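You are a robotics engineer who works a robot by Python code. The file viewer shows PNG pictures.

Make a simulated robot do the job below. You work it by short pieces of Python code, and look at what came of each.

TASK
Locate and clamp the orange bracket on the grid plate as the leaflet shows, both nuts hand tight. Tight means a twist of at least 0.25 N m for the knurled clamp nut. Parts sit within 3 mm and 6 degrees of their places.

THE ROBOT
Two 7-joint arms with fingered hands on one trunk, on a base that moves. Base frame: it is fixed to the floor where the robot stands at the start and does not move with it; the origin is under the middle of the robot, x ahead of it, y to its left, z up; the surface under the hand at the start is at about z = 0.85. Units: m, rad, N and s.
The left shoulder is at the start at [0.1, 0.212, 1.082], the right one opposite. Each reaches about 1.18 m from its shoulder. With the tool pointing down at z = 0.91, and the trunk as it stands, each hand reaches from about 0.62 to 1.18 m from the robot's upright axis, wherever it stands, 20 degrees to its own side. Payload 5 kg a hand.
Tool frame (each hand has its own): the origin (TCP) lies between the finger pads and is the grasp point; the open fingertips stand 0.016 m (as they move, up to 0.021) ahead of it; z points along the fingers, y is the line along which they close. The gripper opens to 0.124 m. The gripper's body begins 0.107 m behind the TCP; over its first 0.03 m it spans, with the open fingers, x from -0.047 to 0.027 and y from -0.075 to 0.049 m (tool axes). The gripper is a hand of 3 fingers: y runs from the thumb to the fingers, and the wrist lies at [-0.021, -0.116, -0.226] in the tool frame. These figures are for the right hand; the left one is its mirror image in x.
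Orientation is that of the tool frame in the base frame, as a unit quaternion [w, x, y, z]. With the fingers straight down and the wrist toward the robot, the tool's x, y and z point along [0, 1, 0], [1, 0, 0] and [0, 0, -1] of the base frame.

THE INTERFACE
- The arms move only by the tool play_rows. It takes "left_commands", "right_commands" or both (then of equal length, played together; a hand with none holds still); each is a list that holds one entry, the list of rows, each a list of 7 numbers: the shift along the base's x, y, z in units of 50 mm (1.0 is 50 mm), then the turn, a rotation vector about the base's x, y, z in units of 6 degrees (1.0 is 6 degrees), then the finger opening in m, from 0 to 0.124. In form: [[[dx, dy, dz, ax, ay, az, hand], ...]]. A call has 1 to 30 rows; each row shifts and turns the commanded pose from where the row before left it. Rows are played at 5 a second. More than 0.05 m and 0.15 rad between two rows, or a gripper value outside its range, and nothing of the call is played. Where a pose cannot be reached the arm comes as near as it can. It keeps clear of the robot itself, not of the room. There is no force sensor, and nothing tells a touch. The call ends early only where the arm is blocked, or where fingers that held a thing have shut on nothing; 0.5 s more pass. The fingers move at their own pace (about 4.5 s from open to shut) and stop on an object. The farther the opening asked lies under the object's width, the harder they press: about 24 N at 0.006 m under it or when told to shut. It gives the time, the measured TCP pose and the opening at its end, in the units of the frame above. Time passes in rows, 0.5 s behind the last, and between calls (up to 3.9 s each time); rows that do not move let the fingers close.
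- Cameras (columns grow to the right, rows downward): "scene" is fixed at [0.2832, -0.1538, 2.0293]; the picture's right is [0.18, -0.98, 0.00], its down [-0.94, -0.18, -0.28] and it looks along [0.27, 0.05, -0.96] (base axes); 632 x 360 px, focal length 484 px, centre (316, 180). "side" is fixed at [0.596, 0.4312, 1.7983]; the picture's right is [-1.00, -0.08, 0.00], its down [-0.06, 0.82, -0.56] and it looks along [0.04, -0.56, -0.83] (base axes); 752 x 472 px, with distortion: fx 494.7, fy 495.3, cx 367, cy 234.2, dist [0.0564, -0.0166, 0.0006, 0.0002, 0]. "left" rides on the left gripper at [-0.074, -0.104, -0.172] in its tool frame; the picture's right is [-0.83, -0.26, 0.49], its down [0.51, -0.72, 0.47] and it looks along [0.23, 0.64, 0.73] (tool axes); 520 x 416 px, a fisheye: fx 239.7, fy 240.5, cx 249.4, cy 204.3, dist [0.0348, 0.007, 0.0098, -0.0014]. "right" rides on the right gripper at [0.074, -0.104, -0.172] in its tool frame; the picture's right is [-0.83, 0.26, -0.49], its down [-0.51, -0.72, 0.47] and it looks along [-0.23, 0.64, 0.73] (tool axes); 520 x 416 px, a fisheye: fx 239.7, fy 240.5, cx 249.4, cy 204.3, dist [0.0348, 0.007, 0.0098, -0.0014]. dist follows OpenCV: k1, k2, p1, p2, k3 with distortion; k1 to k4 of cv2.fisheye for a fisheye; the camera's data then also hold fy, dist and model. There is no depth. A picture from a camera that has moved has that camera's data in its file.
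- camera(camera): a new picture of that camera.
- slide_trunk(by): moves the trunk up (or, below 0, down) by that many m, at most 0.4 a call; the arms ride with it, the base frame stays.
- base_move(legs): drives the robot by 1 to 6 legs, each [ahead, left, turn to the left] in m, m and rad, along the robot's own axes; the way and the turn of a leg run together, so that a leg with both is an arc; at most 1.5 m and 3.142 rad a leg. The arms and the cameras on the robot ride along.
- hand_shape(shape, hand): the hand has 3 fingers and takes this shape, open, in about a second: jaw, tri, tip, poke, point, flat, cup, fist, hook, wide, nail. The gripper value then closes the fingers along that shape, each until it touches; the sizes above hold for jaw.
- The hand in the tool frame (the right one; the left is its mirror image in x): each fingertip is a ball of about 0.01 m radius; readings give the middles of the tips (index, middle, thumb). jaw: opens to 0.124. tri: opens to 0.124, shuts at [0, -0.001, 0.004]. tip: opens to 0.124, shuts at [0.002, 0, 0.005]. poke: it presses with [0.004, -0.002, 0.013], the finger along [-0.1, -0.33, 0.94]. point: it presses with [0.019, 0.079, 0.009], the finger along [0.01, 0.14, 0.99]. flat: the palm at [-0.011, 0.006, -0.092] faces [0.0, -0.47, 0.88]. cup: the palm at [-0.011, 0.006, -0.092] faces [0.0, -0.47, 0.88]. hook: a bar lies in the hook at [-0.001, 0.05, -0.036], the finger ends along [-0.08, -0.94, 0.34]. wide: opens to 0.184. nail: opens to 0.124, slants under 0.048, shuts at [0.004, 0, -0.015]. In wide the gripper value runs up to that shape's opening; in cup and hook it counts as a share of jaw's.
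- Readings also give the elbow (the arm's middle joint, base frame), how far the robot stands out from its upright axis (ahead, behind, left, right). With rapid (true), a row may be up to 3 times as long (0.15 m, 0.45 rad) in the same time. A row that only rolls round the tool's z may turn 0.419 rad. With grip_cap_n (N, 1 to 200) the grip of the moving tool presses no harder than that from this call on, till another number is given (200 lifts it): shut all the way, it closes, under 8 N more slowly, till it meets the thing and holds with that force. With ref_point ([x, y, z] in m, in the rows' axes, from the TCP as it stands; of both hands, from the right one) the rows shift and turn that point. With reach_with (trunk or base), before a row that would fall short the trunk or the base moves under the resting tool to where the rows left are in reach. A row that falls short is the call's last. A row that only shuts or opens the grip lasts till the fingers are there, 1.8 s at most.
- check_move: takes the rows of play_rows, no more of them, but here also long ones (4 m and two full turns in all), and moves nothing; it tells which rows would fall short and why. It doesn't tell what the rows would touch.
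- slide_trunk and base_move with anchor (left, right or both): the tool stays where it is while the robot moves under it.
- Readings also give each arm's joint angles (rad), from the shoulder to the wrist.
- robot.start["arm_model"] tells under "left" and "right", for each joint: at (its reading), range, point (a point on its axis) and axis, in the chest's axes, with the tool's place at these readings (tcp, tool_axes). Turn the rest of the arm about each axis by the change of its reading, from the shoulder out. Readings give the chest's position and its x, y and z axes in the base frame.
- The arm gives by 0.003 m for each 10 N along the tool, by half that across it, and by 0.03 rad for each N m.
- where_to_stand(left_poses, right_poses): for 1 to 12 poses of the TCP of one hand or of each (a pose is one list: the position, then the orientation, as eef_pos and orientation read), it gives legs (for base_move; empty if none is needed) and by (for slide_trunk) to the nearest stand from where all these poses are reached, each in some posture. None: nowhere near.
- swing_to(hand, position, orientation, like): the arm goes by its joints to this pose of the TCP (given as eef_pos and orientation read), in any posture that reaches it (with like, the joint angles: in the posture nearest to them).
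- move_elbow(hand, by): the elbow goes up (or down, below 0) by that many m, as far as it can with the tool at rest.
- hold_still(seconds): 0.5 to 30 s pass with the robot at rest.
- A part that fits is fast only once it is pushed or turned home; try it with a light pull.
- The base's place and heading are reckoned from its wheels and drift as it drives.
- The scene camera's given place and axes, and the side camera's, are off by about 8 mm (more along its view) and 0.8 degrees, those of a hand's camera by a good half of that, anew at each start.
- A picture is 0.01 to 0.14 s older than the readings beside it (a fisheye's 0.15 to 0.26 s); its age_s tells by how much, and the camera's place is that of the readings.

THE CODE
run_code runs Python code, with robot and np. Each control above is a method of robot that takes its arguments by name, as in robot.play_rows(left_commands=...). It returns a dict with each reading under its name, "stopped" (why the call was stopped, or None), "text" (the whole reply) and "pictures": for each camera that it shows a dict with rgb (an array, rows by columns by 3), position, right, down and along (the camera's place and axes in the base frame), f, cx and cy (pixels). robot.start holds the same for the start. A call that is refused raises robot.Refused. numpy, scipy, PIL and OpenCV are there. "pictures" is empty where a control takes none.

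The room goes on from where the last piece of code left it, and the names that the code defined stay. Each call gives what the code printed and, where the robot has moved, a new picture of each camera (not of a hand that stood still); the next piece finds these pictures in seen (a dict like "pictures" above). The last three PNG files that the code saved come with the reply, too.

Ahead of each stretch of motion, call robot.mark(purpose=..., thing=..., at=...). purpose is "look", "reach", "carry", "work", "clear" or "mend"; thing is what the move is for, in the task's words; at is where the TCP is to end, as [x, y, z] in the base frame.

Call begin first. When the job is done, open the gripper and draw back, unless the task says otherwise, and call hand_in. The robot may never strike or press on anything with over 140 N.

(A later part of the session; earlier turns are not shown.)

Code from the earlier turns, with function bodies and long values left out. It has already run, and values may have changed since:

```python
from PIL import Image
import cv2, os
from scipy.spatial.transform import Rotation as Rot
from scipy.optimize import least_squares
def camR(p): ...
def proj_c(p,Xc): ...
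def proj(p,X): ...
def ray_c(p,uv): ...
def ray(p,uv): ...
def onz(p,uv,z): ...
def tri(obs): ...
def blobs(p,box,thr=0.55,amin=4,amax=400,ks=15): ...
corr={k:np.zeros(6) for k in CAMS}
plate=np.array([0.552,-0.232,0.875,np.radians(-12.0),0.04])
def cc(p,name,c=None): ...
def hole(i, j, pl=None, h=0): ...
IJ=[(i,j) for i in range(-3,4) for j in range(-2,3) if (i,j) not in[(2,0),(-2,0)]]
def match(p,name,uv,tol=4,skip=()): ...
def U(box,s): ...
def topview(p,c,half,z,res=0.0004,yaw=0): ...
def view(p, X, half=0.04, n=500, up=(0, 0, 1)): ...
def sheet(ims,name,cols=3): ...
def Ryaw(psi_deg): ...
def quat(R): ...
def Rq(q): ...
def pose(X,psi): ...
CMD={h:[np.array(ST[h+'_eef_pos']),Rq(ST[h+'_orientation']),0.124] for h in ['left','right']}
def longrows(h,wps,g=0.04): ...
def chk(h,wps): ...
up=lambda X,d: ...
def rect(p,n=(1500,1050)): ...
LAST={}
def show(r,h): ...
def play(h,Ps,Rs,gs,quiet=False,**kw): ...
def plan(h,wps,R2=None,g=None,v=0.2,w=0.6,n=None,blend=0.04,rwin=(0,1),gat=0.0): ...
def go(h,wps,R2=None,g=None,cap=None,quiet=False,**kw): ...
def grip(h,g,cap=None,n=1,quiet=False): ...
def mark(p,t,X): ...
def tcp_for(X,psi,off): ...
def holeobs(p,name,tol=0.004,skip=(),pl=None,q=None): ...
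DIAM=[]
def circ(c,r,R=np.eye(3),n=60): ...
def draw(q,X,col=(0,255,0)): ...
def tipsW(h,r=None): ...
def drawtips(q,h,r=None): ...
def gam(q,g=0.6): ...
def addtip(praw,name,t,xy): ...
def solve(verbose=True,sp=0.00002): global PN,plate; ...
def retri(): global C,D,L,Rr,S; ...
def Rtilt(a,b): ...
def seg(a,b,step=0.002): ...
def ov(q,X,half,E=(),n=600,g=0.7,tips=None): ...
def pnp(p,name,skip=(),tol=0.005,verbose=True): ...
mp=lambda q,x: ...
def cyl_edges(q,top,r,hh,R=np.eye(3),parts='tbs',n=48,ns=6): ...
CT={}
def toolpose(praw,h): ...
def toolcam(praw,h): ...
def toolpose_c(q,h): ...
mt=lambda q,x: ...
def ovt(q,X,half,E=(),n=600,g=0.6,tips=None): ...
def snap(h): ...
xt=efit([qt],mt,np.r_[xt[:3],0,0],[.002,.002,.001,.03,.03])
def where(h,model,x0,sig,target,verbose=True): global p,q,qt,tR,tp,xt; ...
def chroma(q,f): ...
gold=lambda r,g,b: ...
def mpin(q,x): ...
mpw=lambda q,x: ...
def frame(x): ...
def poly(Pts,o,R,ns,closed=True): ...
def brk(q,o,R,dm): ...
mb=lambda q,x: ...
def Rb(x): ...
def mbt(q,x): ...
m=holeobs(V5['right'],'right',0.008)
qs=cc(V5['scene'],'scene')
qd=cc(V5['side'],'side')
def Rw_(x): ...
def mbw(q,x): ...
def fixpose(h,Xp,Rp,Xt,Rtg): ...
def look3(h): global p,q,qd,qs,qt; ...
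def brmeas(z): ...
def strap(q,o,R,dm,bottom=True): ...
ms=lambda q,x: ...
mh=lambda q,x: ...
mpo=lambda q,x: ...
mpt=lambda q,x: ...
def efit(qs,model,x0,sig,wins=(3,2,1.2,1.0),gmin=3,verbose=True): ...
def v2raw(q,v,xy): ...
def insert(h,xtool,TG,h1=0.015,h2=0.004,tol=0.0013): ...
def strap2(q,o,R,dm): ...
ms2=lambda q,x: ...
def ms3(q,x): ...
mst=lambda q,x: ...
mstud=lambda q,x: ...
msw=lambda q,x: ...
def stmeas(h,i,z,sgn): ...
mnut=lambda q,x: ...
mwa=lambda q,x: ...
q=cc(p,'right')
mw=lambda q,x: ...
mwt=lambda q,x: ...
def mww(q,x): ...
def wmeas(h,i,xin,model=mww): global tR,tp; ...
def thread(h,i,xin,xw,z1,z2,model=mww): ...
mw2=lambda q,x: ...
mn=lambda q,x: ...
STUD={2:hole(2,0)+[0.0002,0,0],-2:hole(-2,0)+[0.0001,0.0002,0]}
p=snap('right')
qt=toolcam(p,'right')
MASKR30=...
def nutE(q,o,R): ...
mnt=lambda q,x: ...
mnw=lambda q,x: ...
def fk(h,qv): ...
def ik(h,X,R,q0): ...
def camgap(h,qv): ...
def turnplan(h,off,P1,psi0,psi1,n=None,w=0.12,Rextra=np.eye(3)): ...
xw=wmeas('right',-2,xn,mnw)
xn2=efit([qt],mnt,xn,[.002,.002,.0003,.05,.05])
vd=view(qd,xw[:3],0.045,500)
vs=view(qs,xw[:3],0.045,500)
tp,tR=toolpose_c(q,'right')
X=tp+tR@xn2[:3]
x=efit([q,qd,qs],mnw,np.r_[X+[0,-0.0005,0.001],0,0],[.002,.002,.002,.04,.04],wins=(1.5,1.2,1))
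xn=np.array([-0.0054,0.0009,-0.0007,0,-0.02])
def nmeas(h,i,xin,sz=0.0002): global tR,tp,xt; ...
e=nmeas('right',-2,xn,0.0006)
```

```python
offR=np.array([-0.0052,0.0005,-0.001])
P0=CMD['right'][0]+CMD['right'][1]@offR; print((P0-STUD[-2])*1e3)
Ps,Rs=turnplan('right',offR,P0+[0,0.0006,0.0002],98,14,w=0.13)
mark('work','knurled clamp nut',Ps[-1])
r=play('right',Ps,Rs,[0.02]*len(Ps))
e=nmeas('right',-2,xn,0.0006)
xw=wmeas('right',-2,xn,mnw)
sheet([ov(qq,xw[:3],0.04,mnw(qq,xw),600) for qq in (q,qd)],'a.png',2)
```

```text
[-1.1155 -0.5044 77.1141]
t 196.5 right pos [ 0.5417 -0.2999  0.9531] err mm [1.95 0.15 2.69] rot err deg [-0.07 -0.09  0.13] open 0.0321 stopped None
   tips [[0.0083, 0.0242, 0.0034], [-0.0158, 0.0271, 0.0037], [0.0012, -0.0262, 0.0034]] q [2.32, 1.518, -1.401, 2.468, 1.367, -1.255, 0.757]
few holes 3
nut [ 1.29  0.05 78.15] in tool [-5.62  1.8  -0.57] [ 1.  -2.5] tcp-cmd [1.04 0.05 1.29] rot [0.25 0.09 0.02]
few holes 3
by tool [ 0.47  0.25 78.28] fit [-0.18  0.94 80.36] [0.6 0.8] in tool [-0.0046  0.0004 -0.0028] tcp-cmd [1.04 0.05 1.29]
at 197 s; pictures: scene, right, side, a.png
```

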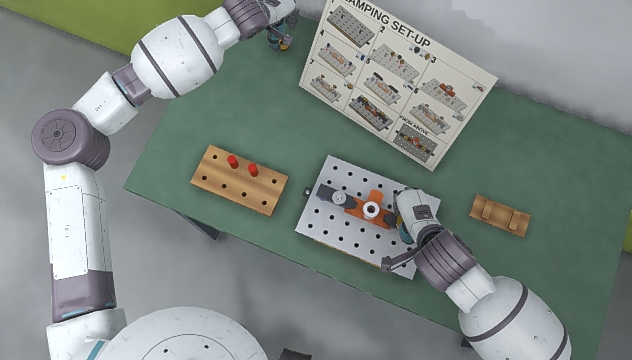

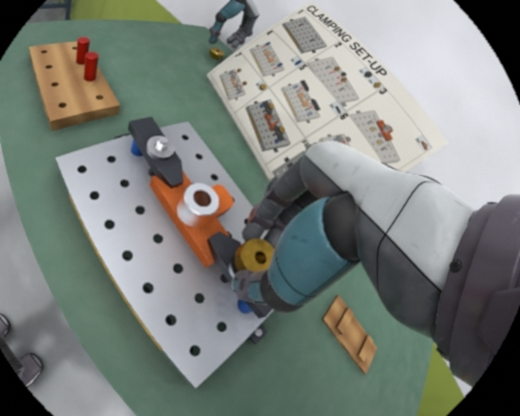

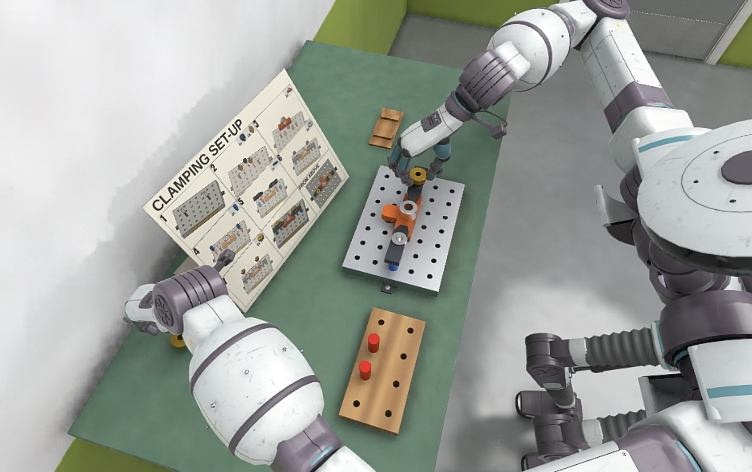

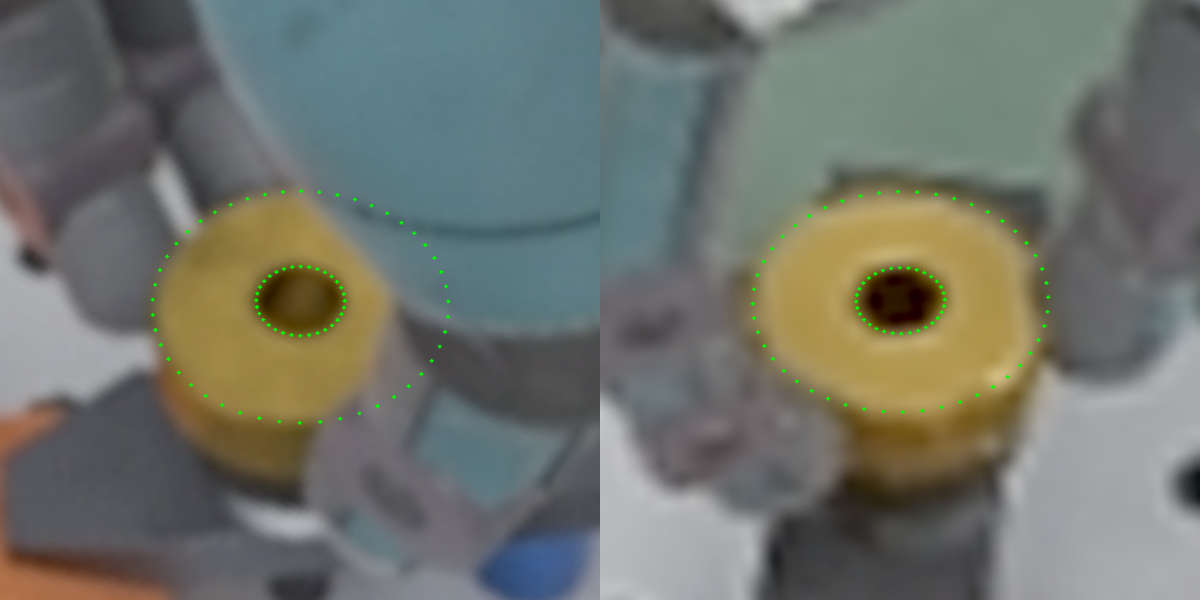

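```python
def nutz(h,i,z0,use):
    global tp,tR
    look3(h); tp,tR=toolpose_c(q,h); out=[]
    for qq in [dict(h=q,d=qd,s=qs)[k] for k in use]:
        x=efit([qq],mnw,np.r_[up(STUD[i],z0),0,0],[.0002,.0002,.004,.01,.01],wins=(2.5,1.5,1,1),verbose=False); out.append(((x[:3]-STUD[i])*1e3).round(2))
    x=efit([dict(h=q,d=qd,s=qs)[k] for k in use],mnw,np.r_[up(STUD[i],out[0][2]/1e3),0,0],[.001,.001,.004,.03,.03],wins=(1.5,1,1),verbose=False)
    print('nut',out,'joint',((x[:3]-STUD[i])*1e3).round(2),np.degrees(x[3:]).round(1),'in tool',(tR.T@(x[:3]-tp)*1e3).round(2),'tcp-cmd',((tp-CMD[h][0])*1e3).round(2),'rot',np.degrees(Rot.from_matrix(tR@CMD[h][1].T).as_rotvec()).round(2)); return x
xw=nutz('right',-2,0.0795,'hd')
xsn=np.r_[hole(-2,0,h=.0448),plate[3]+np.pi/2,0,0]
sheet([ov(qq,hole(-2,0,h=.05),0.08,msw(qq,xsn),500) for qq in (q,qd,qs)],'a.png',3)
```

```text
few holes 3
nut [array([ 0.23,  0.44, 79.6 ]), array([-0.24,  0.01, 79.5 ])] joint [-0.28  0.77 80.38] [0.4 0.2] in tool [-4.53  0.45 -2.79] tcp-cmd [1.04 0.05 1.29] rot [0.25 0.09 0.02]
at 197 s; pictures: a.png
```

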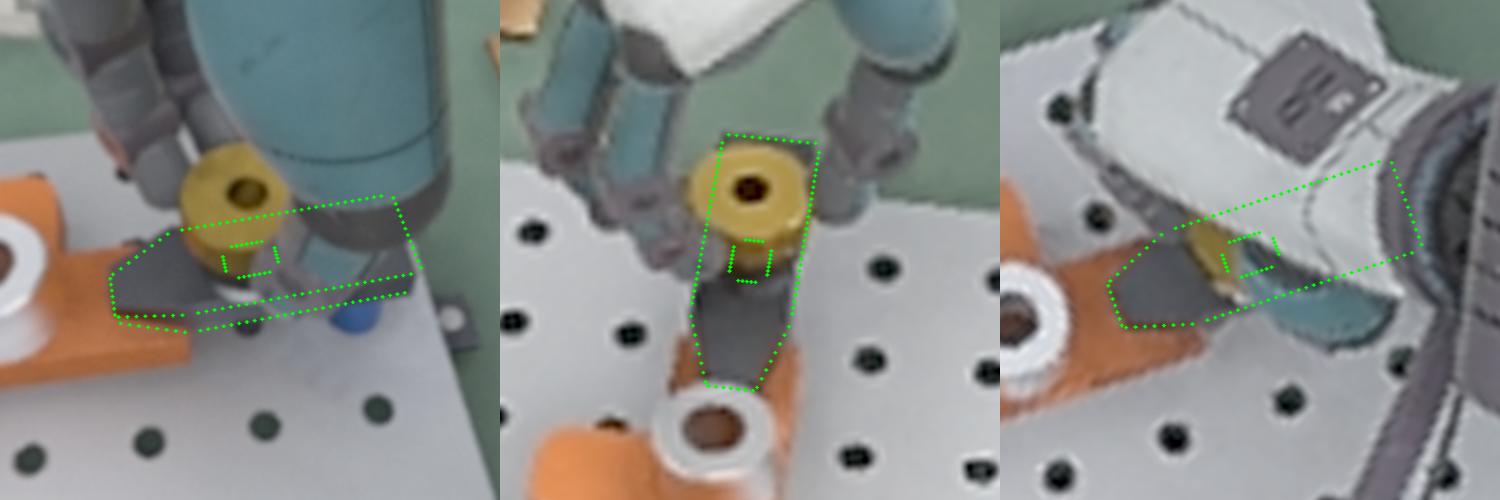

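```python
def holeobs(p,name,tol=0.004,skip=(),pl=None,q=None):
    q=cc(p,name) if q is None else q
    g=p['rgb'].astype(np.float32).mean(2); out=[]; H,W=g.shape
    res=0.0004; a=np.arange(-32,33)*res; xx,yy=np.meshgrid(a,a); rr=np.hypot(xx,yy)
    for ij in IJ:
        if ij in skip or ij[1]==0: continue
        c0=hole(*ij,pl); c=c0.copy(); ok=True
        for it in range(4):
            uv=proj(q,np.c_[c[0]+xx.ravel(),c[1]+yy.ravel(),np.full(xx.size,c[2])]).reshape(65,65,2).astype(np.float32)
            if uv[...,0].min()<0 or uv[...,1].min()<0 or uv[...,0].max()>W-1 or uv[...,1].max()>H-1: ok=False;break
            im=cv2.remap(g,uv[...,0],uv[...,1],cv2.INTER_LINEAR)
            ring=im[(rr>0.0095)&(rr<0.012)]; bg=np.median(ring); dk=np.percentile(im[rr<0.0125],4)
            if dk>0.7*bg: ok=False;break
            w=np.clip(((bg-im)/(bg-dk)-0.25)/0.5,0,1)*(rr<(0.0125 if it==0 else 0.0095))
            if w.sum()<50: ok=False;break
            c[:2]+=[(w*xx).sum()/w.sum(),(w*yy).sum()/w.sum()]
        if not ok: continue
        d=2*np.sqrt(w.sum()/np.pi)*res
        if bg>60 and ring.min()>0.8*bg and ring.max()<1.22*bg and 0.009<d<0.0135 and np.linalg.norm(c-c0)<tol:
            out.append((ij,proj(q,c)[0])); DIAM.append(d)
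    return out
xw=nutz('right',-2,0.0795,'hd')
print(LAST['text'])
for dx in [0.06,0.1]:
    Pv=up(STUD[-2],0.078)+[dx,0,0]
    chk('right',[(tcp_for(Pv,a,offR),a) for a in [14,50,98,50]+list(range(10,-131,-10))])
    qv=np.array(LAST['right_joint angles'])
    for ps in [14,50,80,100,110,60,20,0,-20,-40,-60,-80,-100]:
        qv=ik('right',tcp_for(Pv,ps,offR),Ryaw(ps),qv); print(ps,qv.round(2),np.round(camgap('right',qv),3))
```

```text
few holes 3
nut [array([ 0.23,  0.41, 79.59]), array([-0.26,  0.01, 79.47])] joint [-0.29  0.78 80.39] [0.4 0.3] in tool [-4.52  0.44 -2.8 ] tcp-cmd [1.04 0.05 1.29] rot [0.25 0.09 0.02]
t: 196.5
left_eef_pos: [0.9886, 0.0759, 0.9095]
left_orientation: [-0.002, 0.778, 0.628, 0.002]
left_opening: 0.0525
left_shape: jaw
left_fingertips: [[-0.0091, 0.037, 0.0058], [0.0153, 0.0372, 0.0051], [-0.0001, -0.0385, 0.0049]]
left_joint angles: [2.262, 0.485, -1.553, 1.258, 1.232, -1.093, 0.644]
left_elbow: [0.5395, 0.4027, 1.1086]
right_eef_pos: [0.5417, -0.2999, 0.9531]
right_orientation: [0.001, 0.615, 0.789, 0.0]
right_opening: 0.0321
right_shape: jaw
right_fingertips: [[0.0083, 0.0242, 0.0034], [-0.0158, 0.0271, 0.0037], [0.0012, -0.0262, 0.0034]]
right_joint angles: [2.32, 1.518, -1.401, 2.468, 1.367, -1.255, 0.757]
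right_elbow: [0.1606, -0.6874, 1.0952]
right joints allow a turn about the tool's z of: [0.175, -3.84]
trunk travel left (down, up): [-0.271, 0.292]
robot x, y, heading: [-0.0025, 0.0015, -0.0]
stands out: [1.073, 0.298, 0.485, 0.768]
chest position: [0.0849, 0.0001, 1.0944]
chest axes: [[0.8053, 0.0, -0.5929], [0.0, 1.0, -0.0001], [0.5929, 0.0001, 0.8053]]
right right hand would fall short: row 18, 19 (row 18: joint 1, 7 at its end (1 is at the shoulder); short by 0.002 m and 0.052 rad; another posture of the arm reaches the last pose; with reach_with the robot looks for a place from which the rows are in reach)
right fingertips at the last pose, as now bent (base frame): [[0.599, -0.331, 0.948], [0.579, -0.318, 0.948], [0.625, -0.289, 0.949]]
14 [ 2.3   1.42 -1.42  2.34  1.33 -1.24  0.73] [0.092 0.06 ]
50 [ 2.25  1.43 -1.39  2.18  1.78 -1.11 -0.11] [ 0.109 -0.009]
80 [ 2.2   1.35 -1.35  2.03  2.09 -1.27 -0.73] [ 0.09  -0.063]
100 [ 2.18  1.27 -1.34  1.93  2.2  -1.45 -1.05] [ 0.066 -0.088]
110 [ 2.18  1.22 -1.33  1.89  2.24 -1.55 -1.19] [ 0.053 -0.096]
60 [ 2.19  1.41 -1.33  2.13  1.89 -1.15 -0.34] [ 0.106 -0.029]
20 [ 2.21  1.43 -1.32  2.32  1.39 -1.2   0.59] [0.098 0.049]
0 [ 2.22  1.37 -1.33  2.38  1.21 -1.4   1.02] [0.079 0.076]
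-20 [ 2.24  1.28 -1.34  2.39  1.12 -1.65  1.4 ] [0.069 0.086]
-40 [ 2.25  1.17 -1.36  2.37  1.12 -1.9   1.75] [0.079 0.076]
-60 [ 2.48  1.08 -1.64  2.31  1.25 -2.01  2.15] [0.09  0.063]
-80 [ 2.7   0.97 -1.92  2.22  1.47 -2.01  2.52] [0.099 0.047]
-100 [ 2.78  0.89 -2.04  2.12  1.68 -2.01  2.83] [0.107 0.026]
right right hand would fall short: row 19 (row 19: joint 1, 7 at its end (1 is at the shoulder); short by 0.002 m and 0.105 rad; another posture of the arm reaches the last pose; with reach_with the robot looks for a place from which the rows are in reach)
right fingertips at the last pose, as now bent (base frame): [[0.639, -0.331, 0.948], [0.619, -0.318, 0.948], [0.665, -0.289, 0.949]]
14 [ 2.29  1.35 -1.43  2.25  1.32 -1.23  0.71] [0.093 0.058]
50 [ 2.22  1.36 -1.37  2.09  1.77 -1.11 -0.14] [ 0.109 -0.011]
80 [ 2.17  1.27 -1.32  1.93  2.07 -1.29 -0.75] [ 0.088 -0.066]
100 [ 2.15  1.19 -1.31  1.83  2.18 -1.48 -1.07] [ 0.063 -0.09 ]
110 [ 2.15  1.15 -1.3   1.78  2.21 -1.58 -1.22] [ 0.049 -0.098]
60 [ 2.16  1.33 -1.31  2.04  1.88 -1.16 -0.36] [ 0.105 -0.032]
20 [ 2.17  1.36 -1.3   2.23  1.38 -1.21  0.56] [0.099 0.046]
0 [ 2.19  1.31 -1.31  2.28  1.19 -1.4   0.99] [0.081 0.074]
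-20 [ 2.21  1.22 -1.33  2.3   1.09 -1.64  1.36] [0.07  0.085]
-40 [ 2.22  1.12 -1.35  2.27  1.08 -1.89  1.7 ] [0.078 0.077]
-60 [ 2.41  1.04 -1.58  2.21  1.2  -2.01  2.08] [0.088 0.065]
-80 [ 2.64  0.94 -1.88  2.12  1.42 -2.01  2.45] [0.097 0.051]
-100 [ 2.74  0.85 -2.02  2.01  1.64 -2.01  2.77] [0.105 0.031]
at 197 s; pictures: scene, side
```

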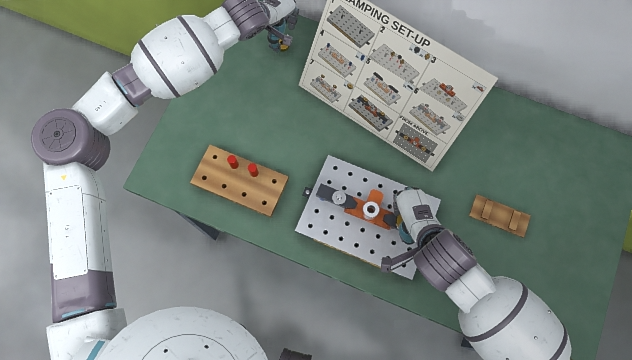

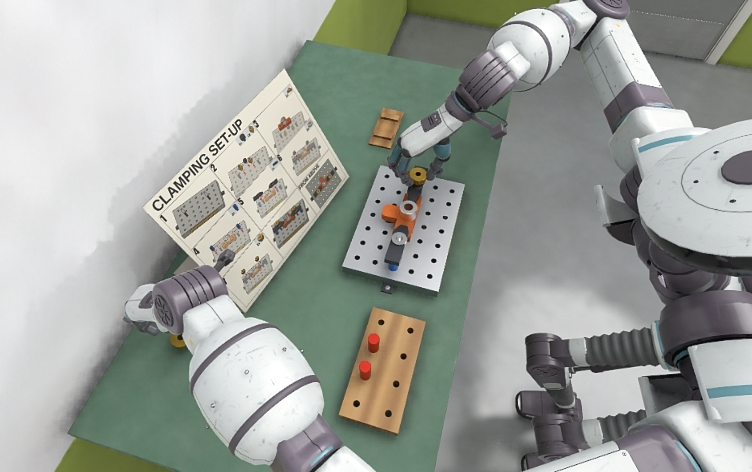

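```python
im=topview(q,hole(0,0),0.16,plate[2],res=0.0004,yaw=plate[3]); Image.fromarray(im).save('a.png')
g=im.astype(float).mean(2)
for i in range(-3,4):
    for j in (-1,-2):
        cx,cy=400-i*100,400-j*100; w=g[cy-32:cy+33,cx-32:cx+33]; a=np.arange(-32,33)*0.0004; rr=np.hypot(*np.meshgrid(a,a)); ring=w[(rr>0.0095)&(rr<0.012)]; bg=np.median(ring); dk=np.percentile(w[rr<0.0125],4)
        print(i,j,bg,dk,ring.min(),ring.max(),2*np.sqrt(((w<(bg+dk)/2)&(rr<0.0095)).sum()/np.pi)*0.4)
print(m if 'm' in globals() else None, len(holeobs(p,'right',0.005)))
```

```text
-3 -1 134.33333333333334 29.666666666666668 84.0 145.66666666666666 10.869987569055592
-3 -2 149.0 30.333333333333332 8.666666666666666 159.66666666666666 10.05207890290275
-2 -1 130.33333333333334 31.333333333333332 102.0 140.66666666666666 10.972580888294104
-2 -2 153.0 22.48 19.0 163.66666666666666 10.072324802372975
-1 -1 141.66666666666666 29.0 76.0 157.0 10.944696266625407
-1 -2 165.33333333333334 25.24 34.666666666666664 180.66666666666666 9.805868162401508
0 -1 157.66666666666666 32.333333333333336 34.0 169.0 10.00128484917785
0 -2 181.33333333333334 34.0 29.666666666666668 193.66666666666666 8.890596770586264
1 -1 160.83333333333331 30.333333333333332 28.0 172.66666666666666 8.646654038808814
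1 -2 189.0 30.0 25.333333333333332 195.33333333333334 7.443882386690046
2 -1 162.33333333333334 26.333333333333332 20.0 171.33333333333334 6.478115111239609
2 -2 185.66666666666666 27.24 17.666666666666668 192.33333333333334 5.434993784527796
3 -1 164.0 35.57333333333333 17.333333333333332 170.0 4.2340539427209825
3 -2 179.66666666666666 50.0 14.0 187.0 3.407630356711932
[((-3, -1), array([273.6331, 370.8208])), ((-3, 0), array([289.5411, 344.9265])), ((-2, -2), array([230.2912, 377.9342])), ((-2, -1), array([251.1372, 349.91  ])), ((-1, -2), array([203.7163, 353.4974])), ((-1, -1), array([227.0759, 326.2441])), ((0, -2), array([176.449 , 325.8024])), ((0, -1), array([202.2037, 300.201 ])), ((1, -2), array([149.6451, 295.835 ])), ((1, -1), array([177.4589, 272.2841])), ((2, -2), array([124.4986, 264.5454])), ((2, -1), array([153.753 , 243.4874])), ((2, 2), array([222.1182, 195.6868])), ((3, -2), array([102.0595, 233.589 ])), ((3, -1), array([132.1368, 215.2201])), ((3, 0), array([159.2229, 199.2575])), ((3, 1), array([183.1207, 185.5954])), ((3, 2), array([203.8236, 174.146 ]))] 3
at 197 s; pictures: a.png
```

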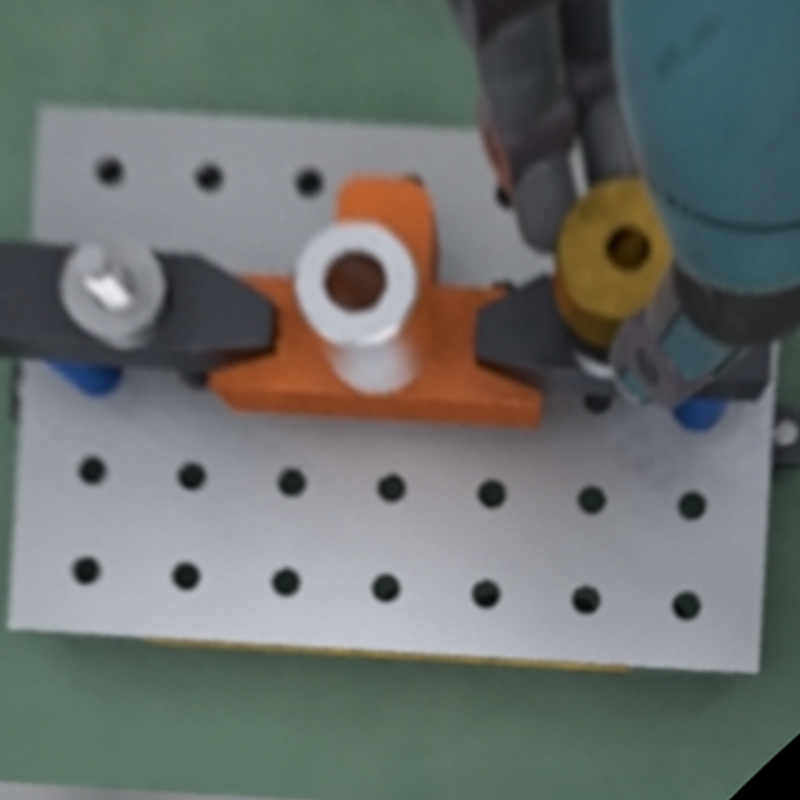

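```python
c=up(CMD['right'][0],0.001)
mark('reach','knurled clamp nut',c)
r=play('right',[c]*4,[CMD['right'][1]]*4,[0.054]*4)
r=robot.base_move(legs=[[-0.06,0,0]],anchor='both'); LAST.update(r); print(r['text'])
show(r,'right'); show(r,'left')
MASK={}
xw=nutz('right',-2,0.0795,'hd')
sheet([ov(qq,xw[:3],0.05,mnw(qq,xw),600) for qq in (q,qd)],'a.png',2)
```

```text
t 197.8 right pos [ 0.5406 -0.3004  0.9527] err mm [ 0.85 -0.35  1.29] rot err deg [-0.16 -0.02  0.13] open 0.0534 stopped None
   tips [[0.0093, 0.0359, 0.0046], [-0.0147, 0.0364, 0.0056], [0.0003, -0.0371, 0.0026]] q [2.32, 1.518, -1.403, 2.47, 1.363, -1.257, 0.757]
t: 199.8
left_eef_pos: [0.9892, 0.0747, 0.9084]
left_orientation: [-0.002, 0.779, 0.627, 0.002]
left_opening: 0.0525
left_shape: jaw
left_fingertips: [[-0.0091, 0.037, 0.0058], [0.0153, 0.0372, 0.0051], [-0.0001, -0.0385, 0.0049]]
left_joint angles: [2.239, 0.361, -1.51, 0.979, 1.276, -1.061, 0.469]
left_elbow: [0.5018, 0.345, 1.0986]
right_eef_pos: [0.5413, -0.3023, 0.9518]
right_orientation: [-0.001, 0.615, 0.788, -0.002]
right_opening: 0.0539
right_shape: jaw
right_fingertips: [[0.0093, 0.0359, 0.0046], [-0.0147, 0.0364, 0.0056], [0.0, -0.0372, 0.0034]]
right_joint angles: [2.278, 1.415, -1.395, 2.337, 1.335, -1.243, 0.726]
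right_elbow: [0.1478, -0.6815, 1.0939]
trunk travel left (down, up): [-0.271, 0.293]
robot x, y, heading: [-0.059, 0.0017, -0.002]
stands out: [1.134, 0.297, 0.43, 0.761]
chest position: [0.0247, -0.0015, 1.0934]
chest axes: [[0.8049, -0.0001, -0.5935], [0.0, 1.0, -0.0001], [0.5935, 0.0, 0.8049]]
t 199.8 right pos [ 0.5413 -0.3023  0.9518] err mm [ 1.55 -2.25  0.39] rot err deg [-0.11  0.23  0.06] open 0.0539 stopped None
   tips [[0.0093, 0.0359, 0.0046], [-0.0147, 0.0364, 0.0056], [0.0, -0.0372, 0.0034]] q [2.278, 1.415, -1.395, 2.337, 1.335, -1.243, 0.726]
t 199.8 left pos [0.9892 0.0747 0.9084] err mm [ 1.51 -0.16 -0.6 ] rot err deg [ 0.32 -0.03 -0.34] open 0.0525 stopped None
   tips [[-0.0091, 0.037, 0.0058], [0.0153, 0.0372, 0.0051], [-0.0001, -0.0385, 0.0049]] q [2.239, 0.361, -1.51, 0.979, 1.276, -1.061, 0.469]
pnp right 17 [-1.12  1.06 -2.    1.03 -0.32  0.48] res 0.15
nut [array([ 0.01, -0.2 , 79.59]), array([-0.13,  0.01, 79.51])] joint [ 0.01 -0.19 79.48] [-0.4  1.6] in tool [-4.07  2.52 -2.31] tcp-cmd [-0.57 -1.87 -0.13] rot [0.13 0.02 0.06]
at 200 s; pictures: scene, right, side, a.png
```

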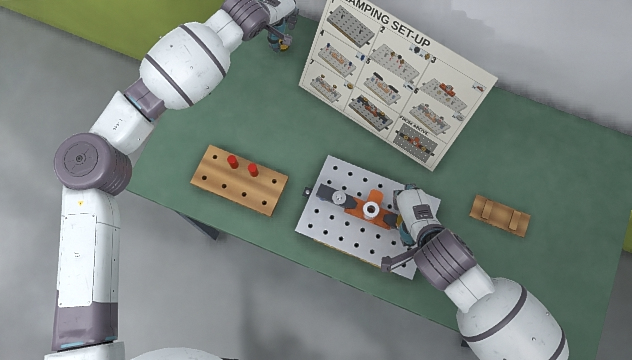

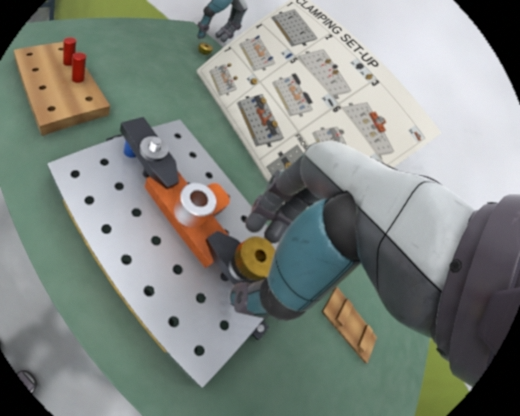

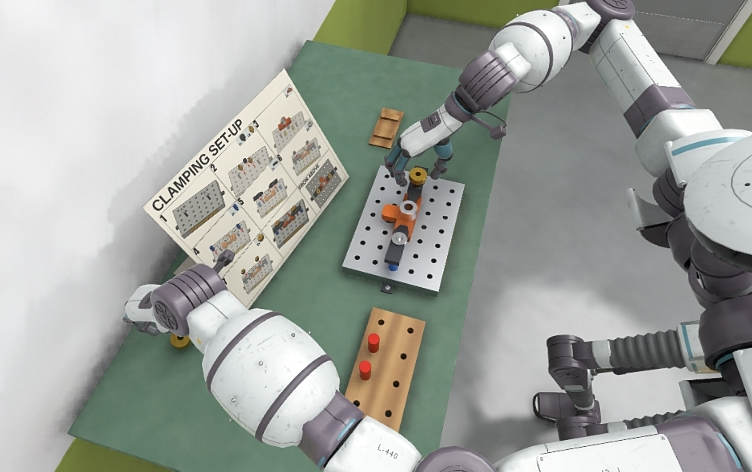

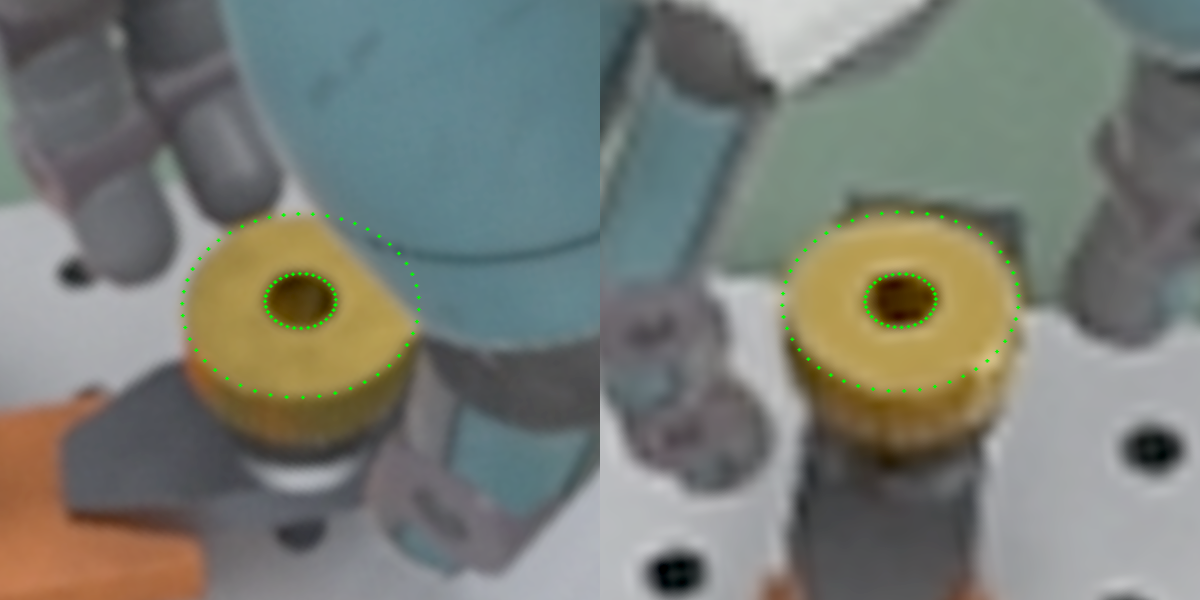

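```python
def still(Ps,Rs,k=1): return list(Ps)+[Ps[-1]]*k,list(Rs)+[Rs[-1]]*k
EPS={'right':{14:np.array([-0.0006,-0.0019,-0.0002]),92:np.array([-0.0006,-0.0008,-0.0004])}}
def eps(h,psi):
    ks=sorted(EPS[h]); return np.array([np.interp(psi,ks,[EPS[h][k][a] for k in ks]) for a in range(3)])
OFFN={'right':np.array([-0.0052,0.0007,-0.001])}
def arc(h,i,psi0,psi1,z0,z1,w=0.145):
    n=int(np.ceil(np.radians(abs(psi1-psi0))/w))+1
    vel=np.ones(n); vel[0]=vel[-1]=0.5; u=np.cumsum(vel)/vel.sum()
    ps=psi0+(psi1-psi0)*u; f=lambda a,z: up(STUD[i],z)-Ryaw(a)@OFFN[h]-eps(h,a)
    d0=CMD[h][0]-f(psi0,z0)
    return [f(a,z0+(z1-z0)*x)+d0*max(0,1-(k+1)/3) for k,(a,x) in enumerate(zip(ps,u))],[Ryaw(a) for a in ps]
Ps,Rs=still(*arc('right',-2,14,92,0.0795,0.0795))
mark('work','knurled clamp nut',Ps[-1])
r=play('right',Ps,Rs,[0.051]*len(Ps))
xw=nutz('right',-2,0.0795,'h')
sheet([ov(q,xw[:3],0.05,mnw(q,xw),500)],'a.png',1)
```

```text
t 202.5 right pos [ 0.5391 -0.3067  0.9544] err mm [ 1.06 -1.55  1.41] rot err deg [-0.11 -0.23  0.18] open 0.052 stopped None
   tips [[0.0087, 0.0351, 0.0055], [-0.0147, 0.0359, 0.0054], [0.0001, -0.0347, 0.0033]] q [2.18, 1.295, -1.326, 1.963, 2.161, -1.379, -0.93]
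pnp right 14 [0.23 0.32 0.75 1.96 4.93 5.92] res 0.33
nut [array([-0.13,  0.14, 79.44])] joint [-0.06  0.28 79.24] [-0.5 -0.4] in tool [-4.03  0.2  -1.25] tcp-cmd [ 0.5   0.04 -0.92] rot [ 0.23 -0.18 -0.21]
at 203 s; pictures: scene, right, side, a.png
```

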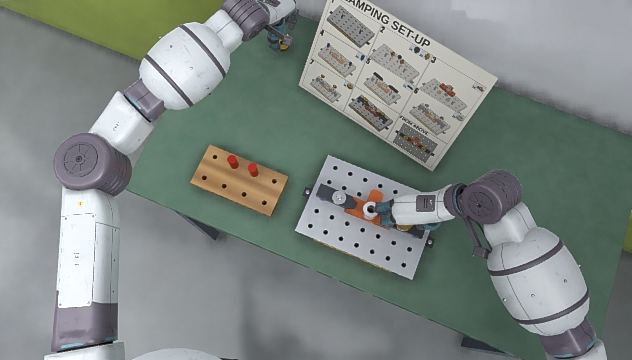

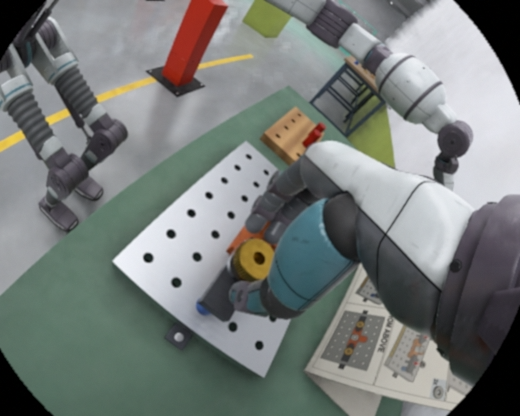

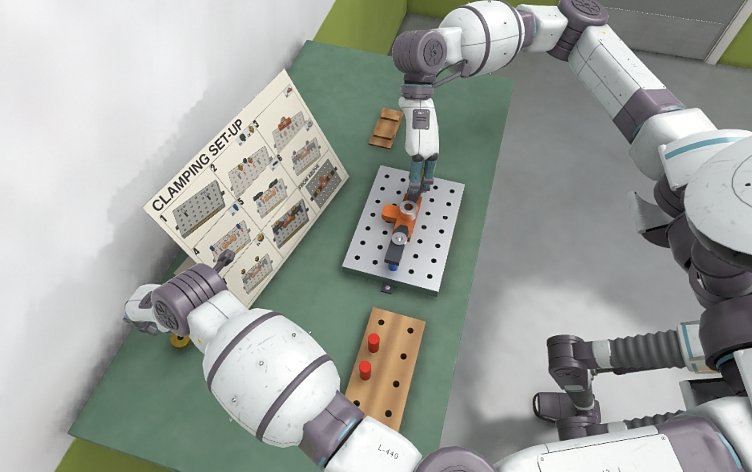

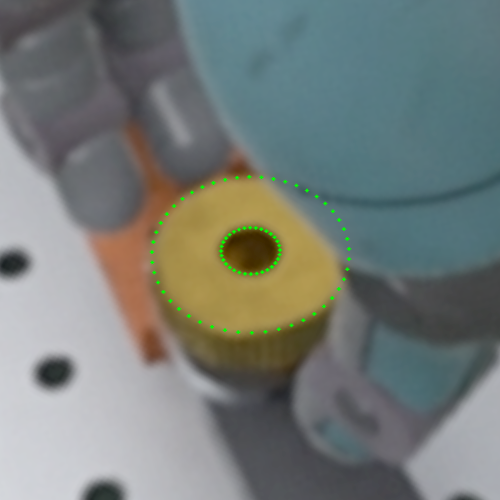

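```python
EPS['right'][92]=np.array([0.0,-0.0004,-0.0006])
def center(h,i,psi,z): return up(STUD[i],z)-Ryaw(psi)@OFFN[h]-eps(h,psi)
r=grip('right',0.02,cap=12,n=1)
Ps,Rs=still(*arc('right',-2,92,-78,0.0795,0.0775))
r=play('right',Ps,Rs,[0.02]*len(Ps))
MASK={'right':MASKR30}
xw=nutz('right',-2,0.0785,'h')
sheet([ov(q,xw[:3],0.05,mnw(q,xw),500)],'a.png',1)
```

```text
t 203.7 right pos [ 0.5392 -0.3064  0.9543] err mm [ 1.16 -1.25  1.31] rot err deg [-0.11 -0.12  0.06] open 0.0316 stopped None
   tips [[0.0093, 0.0237, 0.0047], [-0.0154, 0.0249, 0.0052], [-0.0002, -0.0265, 0.003]] q [2.18, 1.293, -1.326, 1.963, 2.159, -1.379, -0.929]
t 208.7 right pos [ 0.548  -0.3041  0.9527] err mm [-0.15 -2.69  1.91] rot err deg [ 0.01 -0.11  0.06] open 0.0299 stopped None
   tips [[0.0089, 0.023, 0.0052], [-0.016, 0.0246, 0.0045], [-0.0018, -0.0275, 0.0029]] q [2.681, 0.981, -1.888, 2.224, 1.447, -2.012, 2.48]
pnp right 17 [-1.1   0.57 -0.56 -0.04 -1.42  1.43] res 0.23
nut [array([ 0.23, -0.08, 78.97])] joint [ 0.45  0.28 79.5 ] [0.3 2.1] in tool [-4.59 -0.34 -2.62] tcp-cmd [-0.52 -2.75  0.2 ] rot [ 0.2  -0.34 -0.03]
at 209 s; pictures: scene, right, side, a.png
```

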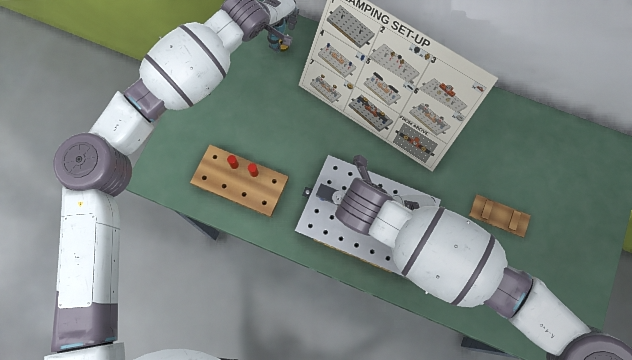

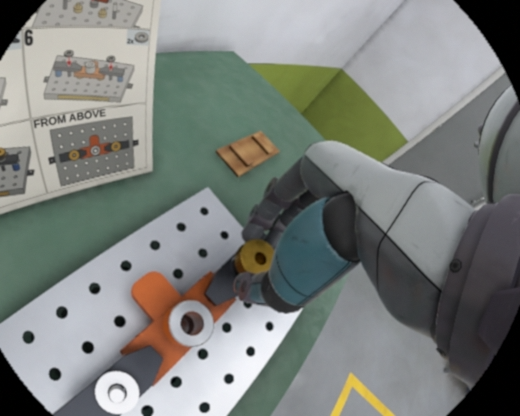

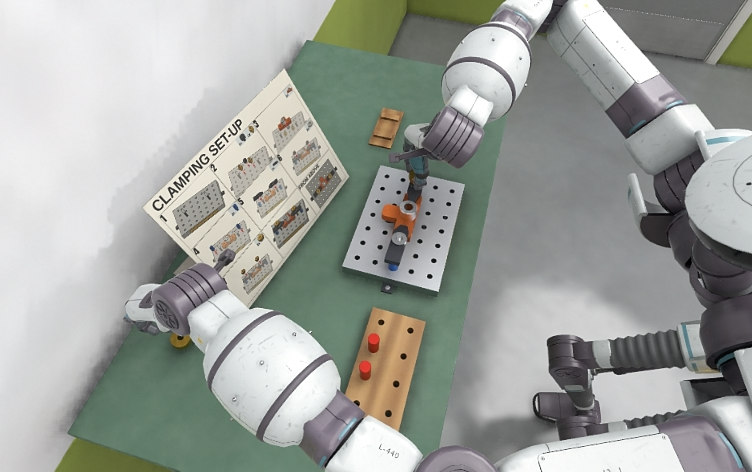

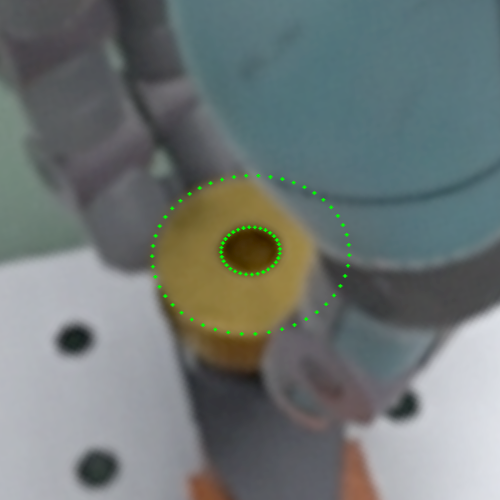

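```python
EPS['right'][-78]=np.array([-0.0005,-0.0026,-0.0003])
r=grip('right',0.050,n=1)
MASK={}
xw=nutz('right',-2,0.0785,'h')
Ps,Rs=still(*arc('right',-2,-78,92,0.0775,0.0787))
r=play('right',Ps,Rs,[0.050]*len(Ps))
xw=nutz('right',-2,0.0785,'h')
sheet([ov(q,xw[:3],0.05,mnw(q,xw),500)],'a.png',1)
```

```text
t 210.1 right pos [ 0.5487 -0.3038  0.9523] err mm [ 0.55 -2.39  1.51] rot err deg [ 0.1   0.13 -0.07] open 0.0504 stopped None
   tips [[0.0096, 0.0343, 0.0048], [-0.0163, 0.0354, 0.0047], [-0.0008, -0.0362, 0.0032]] q [2.677, 0.979, -1.888, 2.222, 1.449, -2.012, 2.48]
pnp right 17 [-0.6   0.11 -0.57  1.04 -0.33  0.44] res 0.15
nut [array([ 0.2 , -0.11, 78.97])] joint [ 0.39  0.12 79.39] [0.9 3.2] in tool [-5.54  0.92 -3.56] tcp-cmd [ 0.08 -1.49 -0.88] rot [ 0.15  0.07 -0.02]
t 214.9 right pos [ 0.5372 -0.3077  0.9519] err mm [-0.24 -2.15 -0.49] rot err deg [-0.11 -0.35  0.41] open 0.0504 stopped None
   tips [[0.0096, 0.0343, 0.0048], [-0.0152, 0.0351, 0.0049], [-0.0008, -0.0362, 0.0032]] q [2.459, 1.302, -1.658, 1.963, 2.22, -1.312, -0.986]
pnp right 8 [ 0.81 -0.52  0.55 -1.64  2.97  4.02] res 3.05
nut [array([-0.45,  0.48, 80.87])] joint [ 0.13  1.6  79.23] [-0.1  0.5] in tool [-4.91  2.05 -1.18] tcp-cmd [ 0.47 -0.15 -0.27] rot [-0.04 -0.13  0.05]
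at 215 s; pictures: scene, right, side, a.png
```

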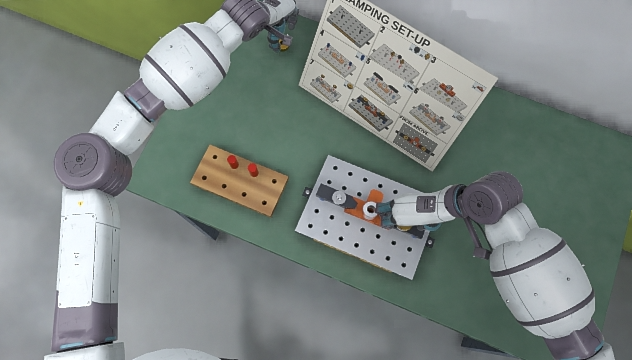

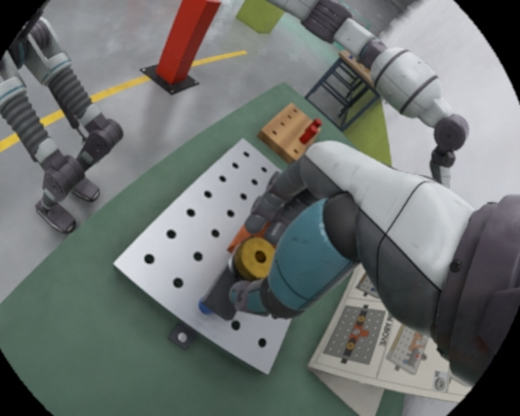

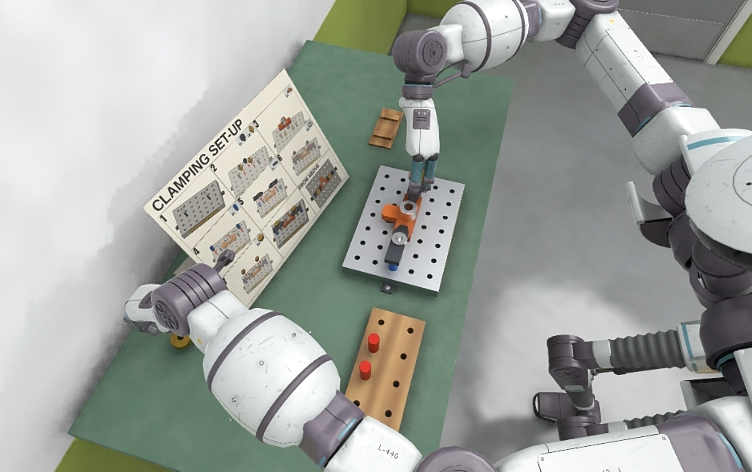

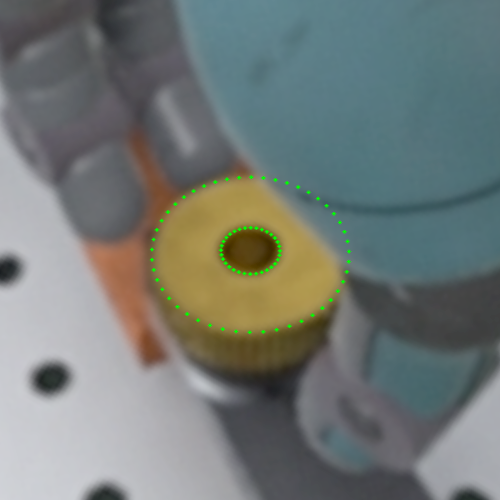

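```python
def yawcam(q,a,c):
    Rz=Rot.from_euler('z',a).as_matrix(); q=dict(q); q['position']=c+Rz@(q['position']-c)
    for k in('right','down','along'): q[k]=Rz@q[k]
    return q
def pnp(p,name,skip=(),tol=0.005,verbose=True):
    q0=cc(p,name); c=toolpose_c(q0,name)[0] if name in CT else q0['position']
    best=[]; ab=0
    for a in [0,0.015,-0.015,0.03,-0.03,0.05,-0.05,0.07,-0.07]:
        m=holeobs(p,name,tol,skip,q=yawcam(q0,a,c))
        if len(m)>len(best): best,ab=m,a
        if len(best)>=12: break
    m=best
    if len(m)<4: print('few holes',len(m)); q0['m']=m; return q0
    x=np.r_[np.zeros(6),ab]
    for it in range(2):
        X=np.array([hole(*ij) for ij,_ in m]); uv=np.array([u for _,u in m])
        cam=lambda d: yawcam(cc(p,name,corr[name]+d[:6]),d[6],c)
        def f(d):
            r=((proj(cam(d),X)-uv)/0.12).ravel()
            if it: r=np.sign(r)*np.sqrt(4*np.log1p(r*r/4))
            return np.r_[r,d/np.array([.002]*3+[.003]*3+[.05])]
        x=least_squares(f,x,x_scale=0.001).x; q=cam(x)
        if it==0:
            m2=holeobs(p,name,0.002,skip,q=q); m=m2 if len(m2)>=4 else m
    q['m']=m
    if verbose: print('pnp',name,len(m),(x*1e3).round(1),'res',np.abs(proj(q,X)-uv).max().round(2))
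    return q
xw=nutz('right',-2,0.0785,'h')
```

```text
pnp right 15 [ -0.2   2.3   0.3   5.6   2.7   3.  -40.8] res 0.11
nut [array([ 0.02,  0.11, 78.31])] joint [ 0.78  1.09 76.73] [0.7 0.4] in tool [-5.57  2.91  0.19] tcp-cmd [ 0.39 -1.33 -1.4 ] rot [ 0.28 -0.05 -2.03]
at 215 s; pictures: none, as the robot has not moved
```

```python
EPS['right'][92]=np.array([0.0002,-0.0009,-0.0008]); EPS['right'][-78]=np.array([-0.0002,-0.002,-0.0006])
def stroke(h,i,z,a0,a1,cap=12,dz=0.001,mask=None,back=True):
    global MASK
    r=grip(h,0.02,cap=cap,n=1,quiet=True); assert not r['stopped']
    MASK={h:mask}; x=nutz(h,i,z,'h')
    Ps,Rs=arc(h,i,a0,a1,z,z-dz)
    r=play(h,Ps,Rs,[0.02]*len(Ps)); assert not r['stopped']
    r=grip(h,0.050,n=1,quiet=True)
    MASK={}; x=nutz(h,i,z-dz,'h')
    if back:
        Ps,Rs=arc(h,i,a1,a0,z-dz,z-dz)
        r=play(h,Ps,Rs,[0.050]*len(Ps),quiet=True); assert not r['stopped']
    return x
z=0.0787
for k in range(3):
    print('--- stroke',k); x=stroke('right',-2,z,92,-78,dz=0.0009,mask=MASKR30); z-=0.0009
sheet([ov(q,x[:3],0.05,mnw(q,x),500)],'a.png',1)
```

```text
--- stroke 0
pnp right 15 [ 0.7 -0.4  1.4  1.7  1.1  0.3 -2.5] res 0.15
nut [array([ 0.02,  0.03, 78.23])] joint [ 0.27  0.36 77.74] [-0.7 -0.5] in tool [-5.32  1.41 -1.46] tcp-cmd [ 0.19 -0.77 -2.03] rot [-0.14 -0.13  0.18]
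t 221.2 right pos [ 0.5468 -0.3042  0.9522] err mm [-0.95 -2.89  0.71] rot err deg [-0.11 -0.01 -0.18] open 0.0305 stopped None
   tips [[0.0096, 0.0232, 0.0047], [-0.0159, 0.0257, 0.0049], [-0.001, -0.0261, 0.0026]] q [2.69, 0.979, -1.897, 2.224, 1.452, -2.011, 2.485]
pnp right 16 [-0.4  0.6 -0.1 -0.6  0.8 -0.8 -0. ] res 0.18
nut [array([ 0.12, -0.06, 78.22])] joint [ 0.4   0.41 78.86] [0.9 2.5] in tool [-4.56  0.3  -2.74] tcp-cmd [-0.34 -2.13 -1.28] rot [-0.01 -0.   -0.13]
--- stroke 1
pnp right 15 [-0.   0.1  1.1  2.5  1.3  0.8 -0.9] res 0.18
nut [array([-0.02,  0.08, 77.42])] joint [ 0.22  0.47 76.89] [-0.9 -0.5] in tool [-6.25  1.18 -0.12] tcp-cmd [-0.62 -0.94 -0.84] rot [ 0.24 -0.01 -0.03]
t 233.9 right pos [ 0.5491 -0.3032  0.9515] err mm [ 1.35 -1.89  0.91] rot err deg [-0.13  0.1  -0.07] open 0.0295 stopped None
   tips [[0.0091, 0.0226, 0.0056], [-0.016, 0.0252, 0.005], [0.001, -0.0254, 0.0027]] q [2.686, 0.977, -1.89, 2.22, 1.45, -2.014, 2.48]
pnp right 16 [-1.2  0.7 -0.1 -0.6 -1.3  0.4 -1.2] res 0.15
nut [array([ 0.13, -0.07, 77.51])] joint [ 0.39  0.4  78.21] [1.3 2.2] in tool [-4.79  0.67 -1.84] tcp-cmd [-0.21 -1.71 -0.15] rot [-0.05  0.13  0.08]
--- stroke 2
pnp right 14 [ 0.6  0.7  1.8  0.1  1.9 -1.  -0.4] res 0.16
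nut [array([ 0.05,  0.02, 76.58])] joint [ 0.5   0.6  75.74] [-0.6  0.6] in tool [-6.29  1.49  1.09] tcp-cmd [-0.35 -1.14  0.14] rot [-0.1   0.12  0.1 ]
t 246.7 right pos [ 0.5479 -0.3029  0.9529] err mm [ 0.15 -1.59  3.21] rot err deg [-0.14  0.22 -0.07] open 0.0298 stopped None
   tips [[0.0079, 0.024, 0.005], [-0.0157, 0.0259, 0.0049], [-0.0002, -0.0261, 0.0036]] q [2.686, 0.977, -1.895, 2.222, 1.452, -2.012, 2.482]
pnp right 17 [-1.2  1.1 -0.2 -0.7 -0.4 -0.1  0.6] res 0.18
nut [array([ 0.17, -0.08, 76.68])] joint [ 0.44  0.38 77.42] [1.3 2.5] in tool [-4.94  0.55 -1.13] tcp-cmd [ 0.01 -1.82  0.69] rot [-0.04  0.09 -0.05]
at 253 s; pictures: scene, side, a.png
```

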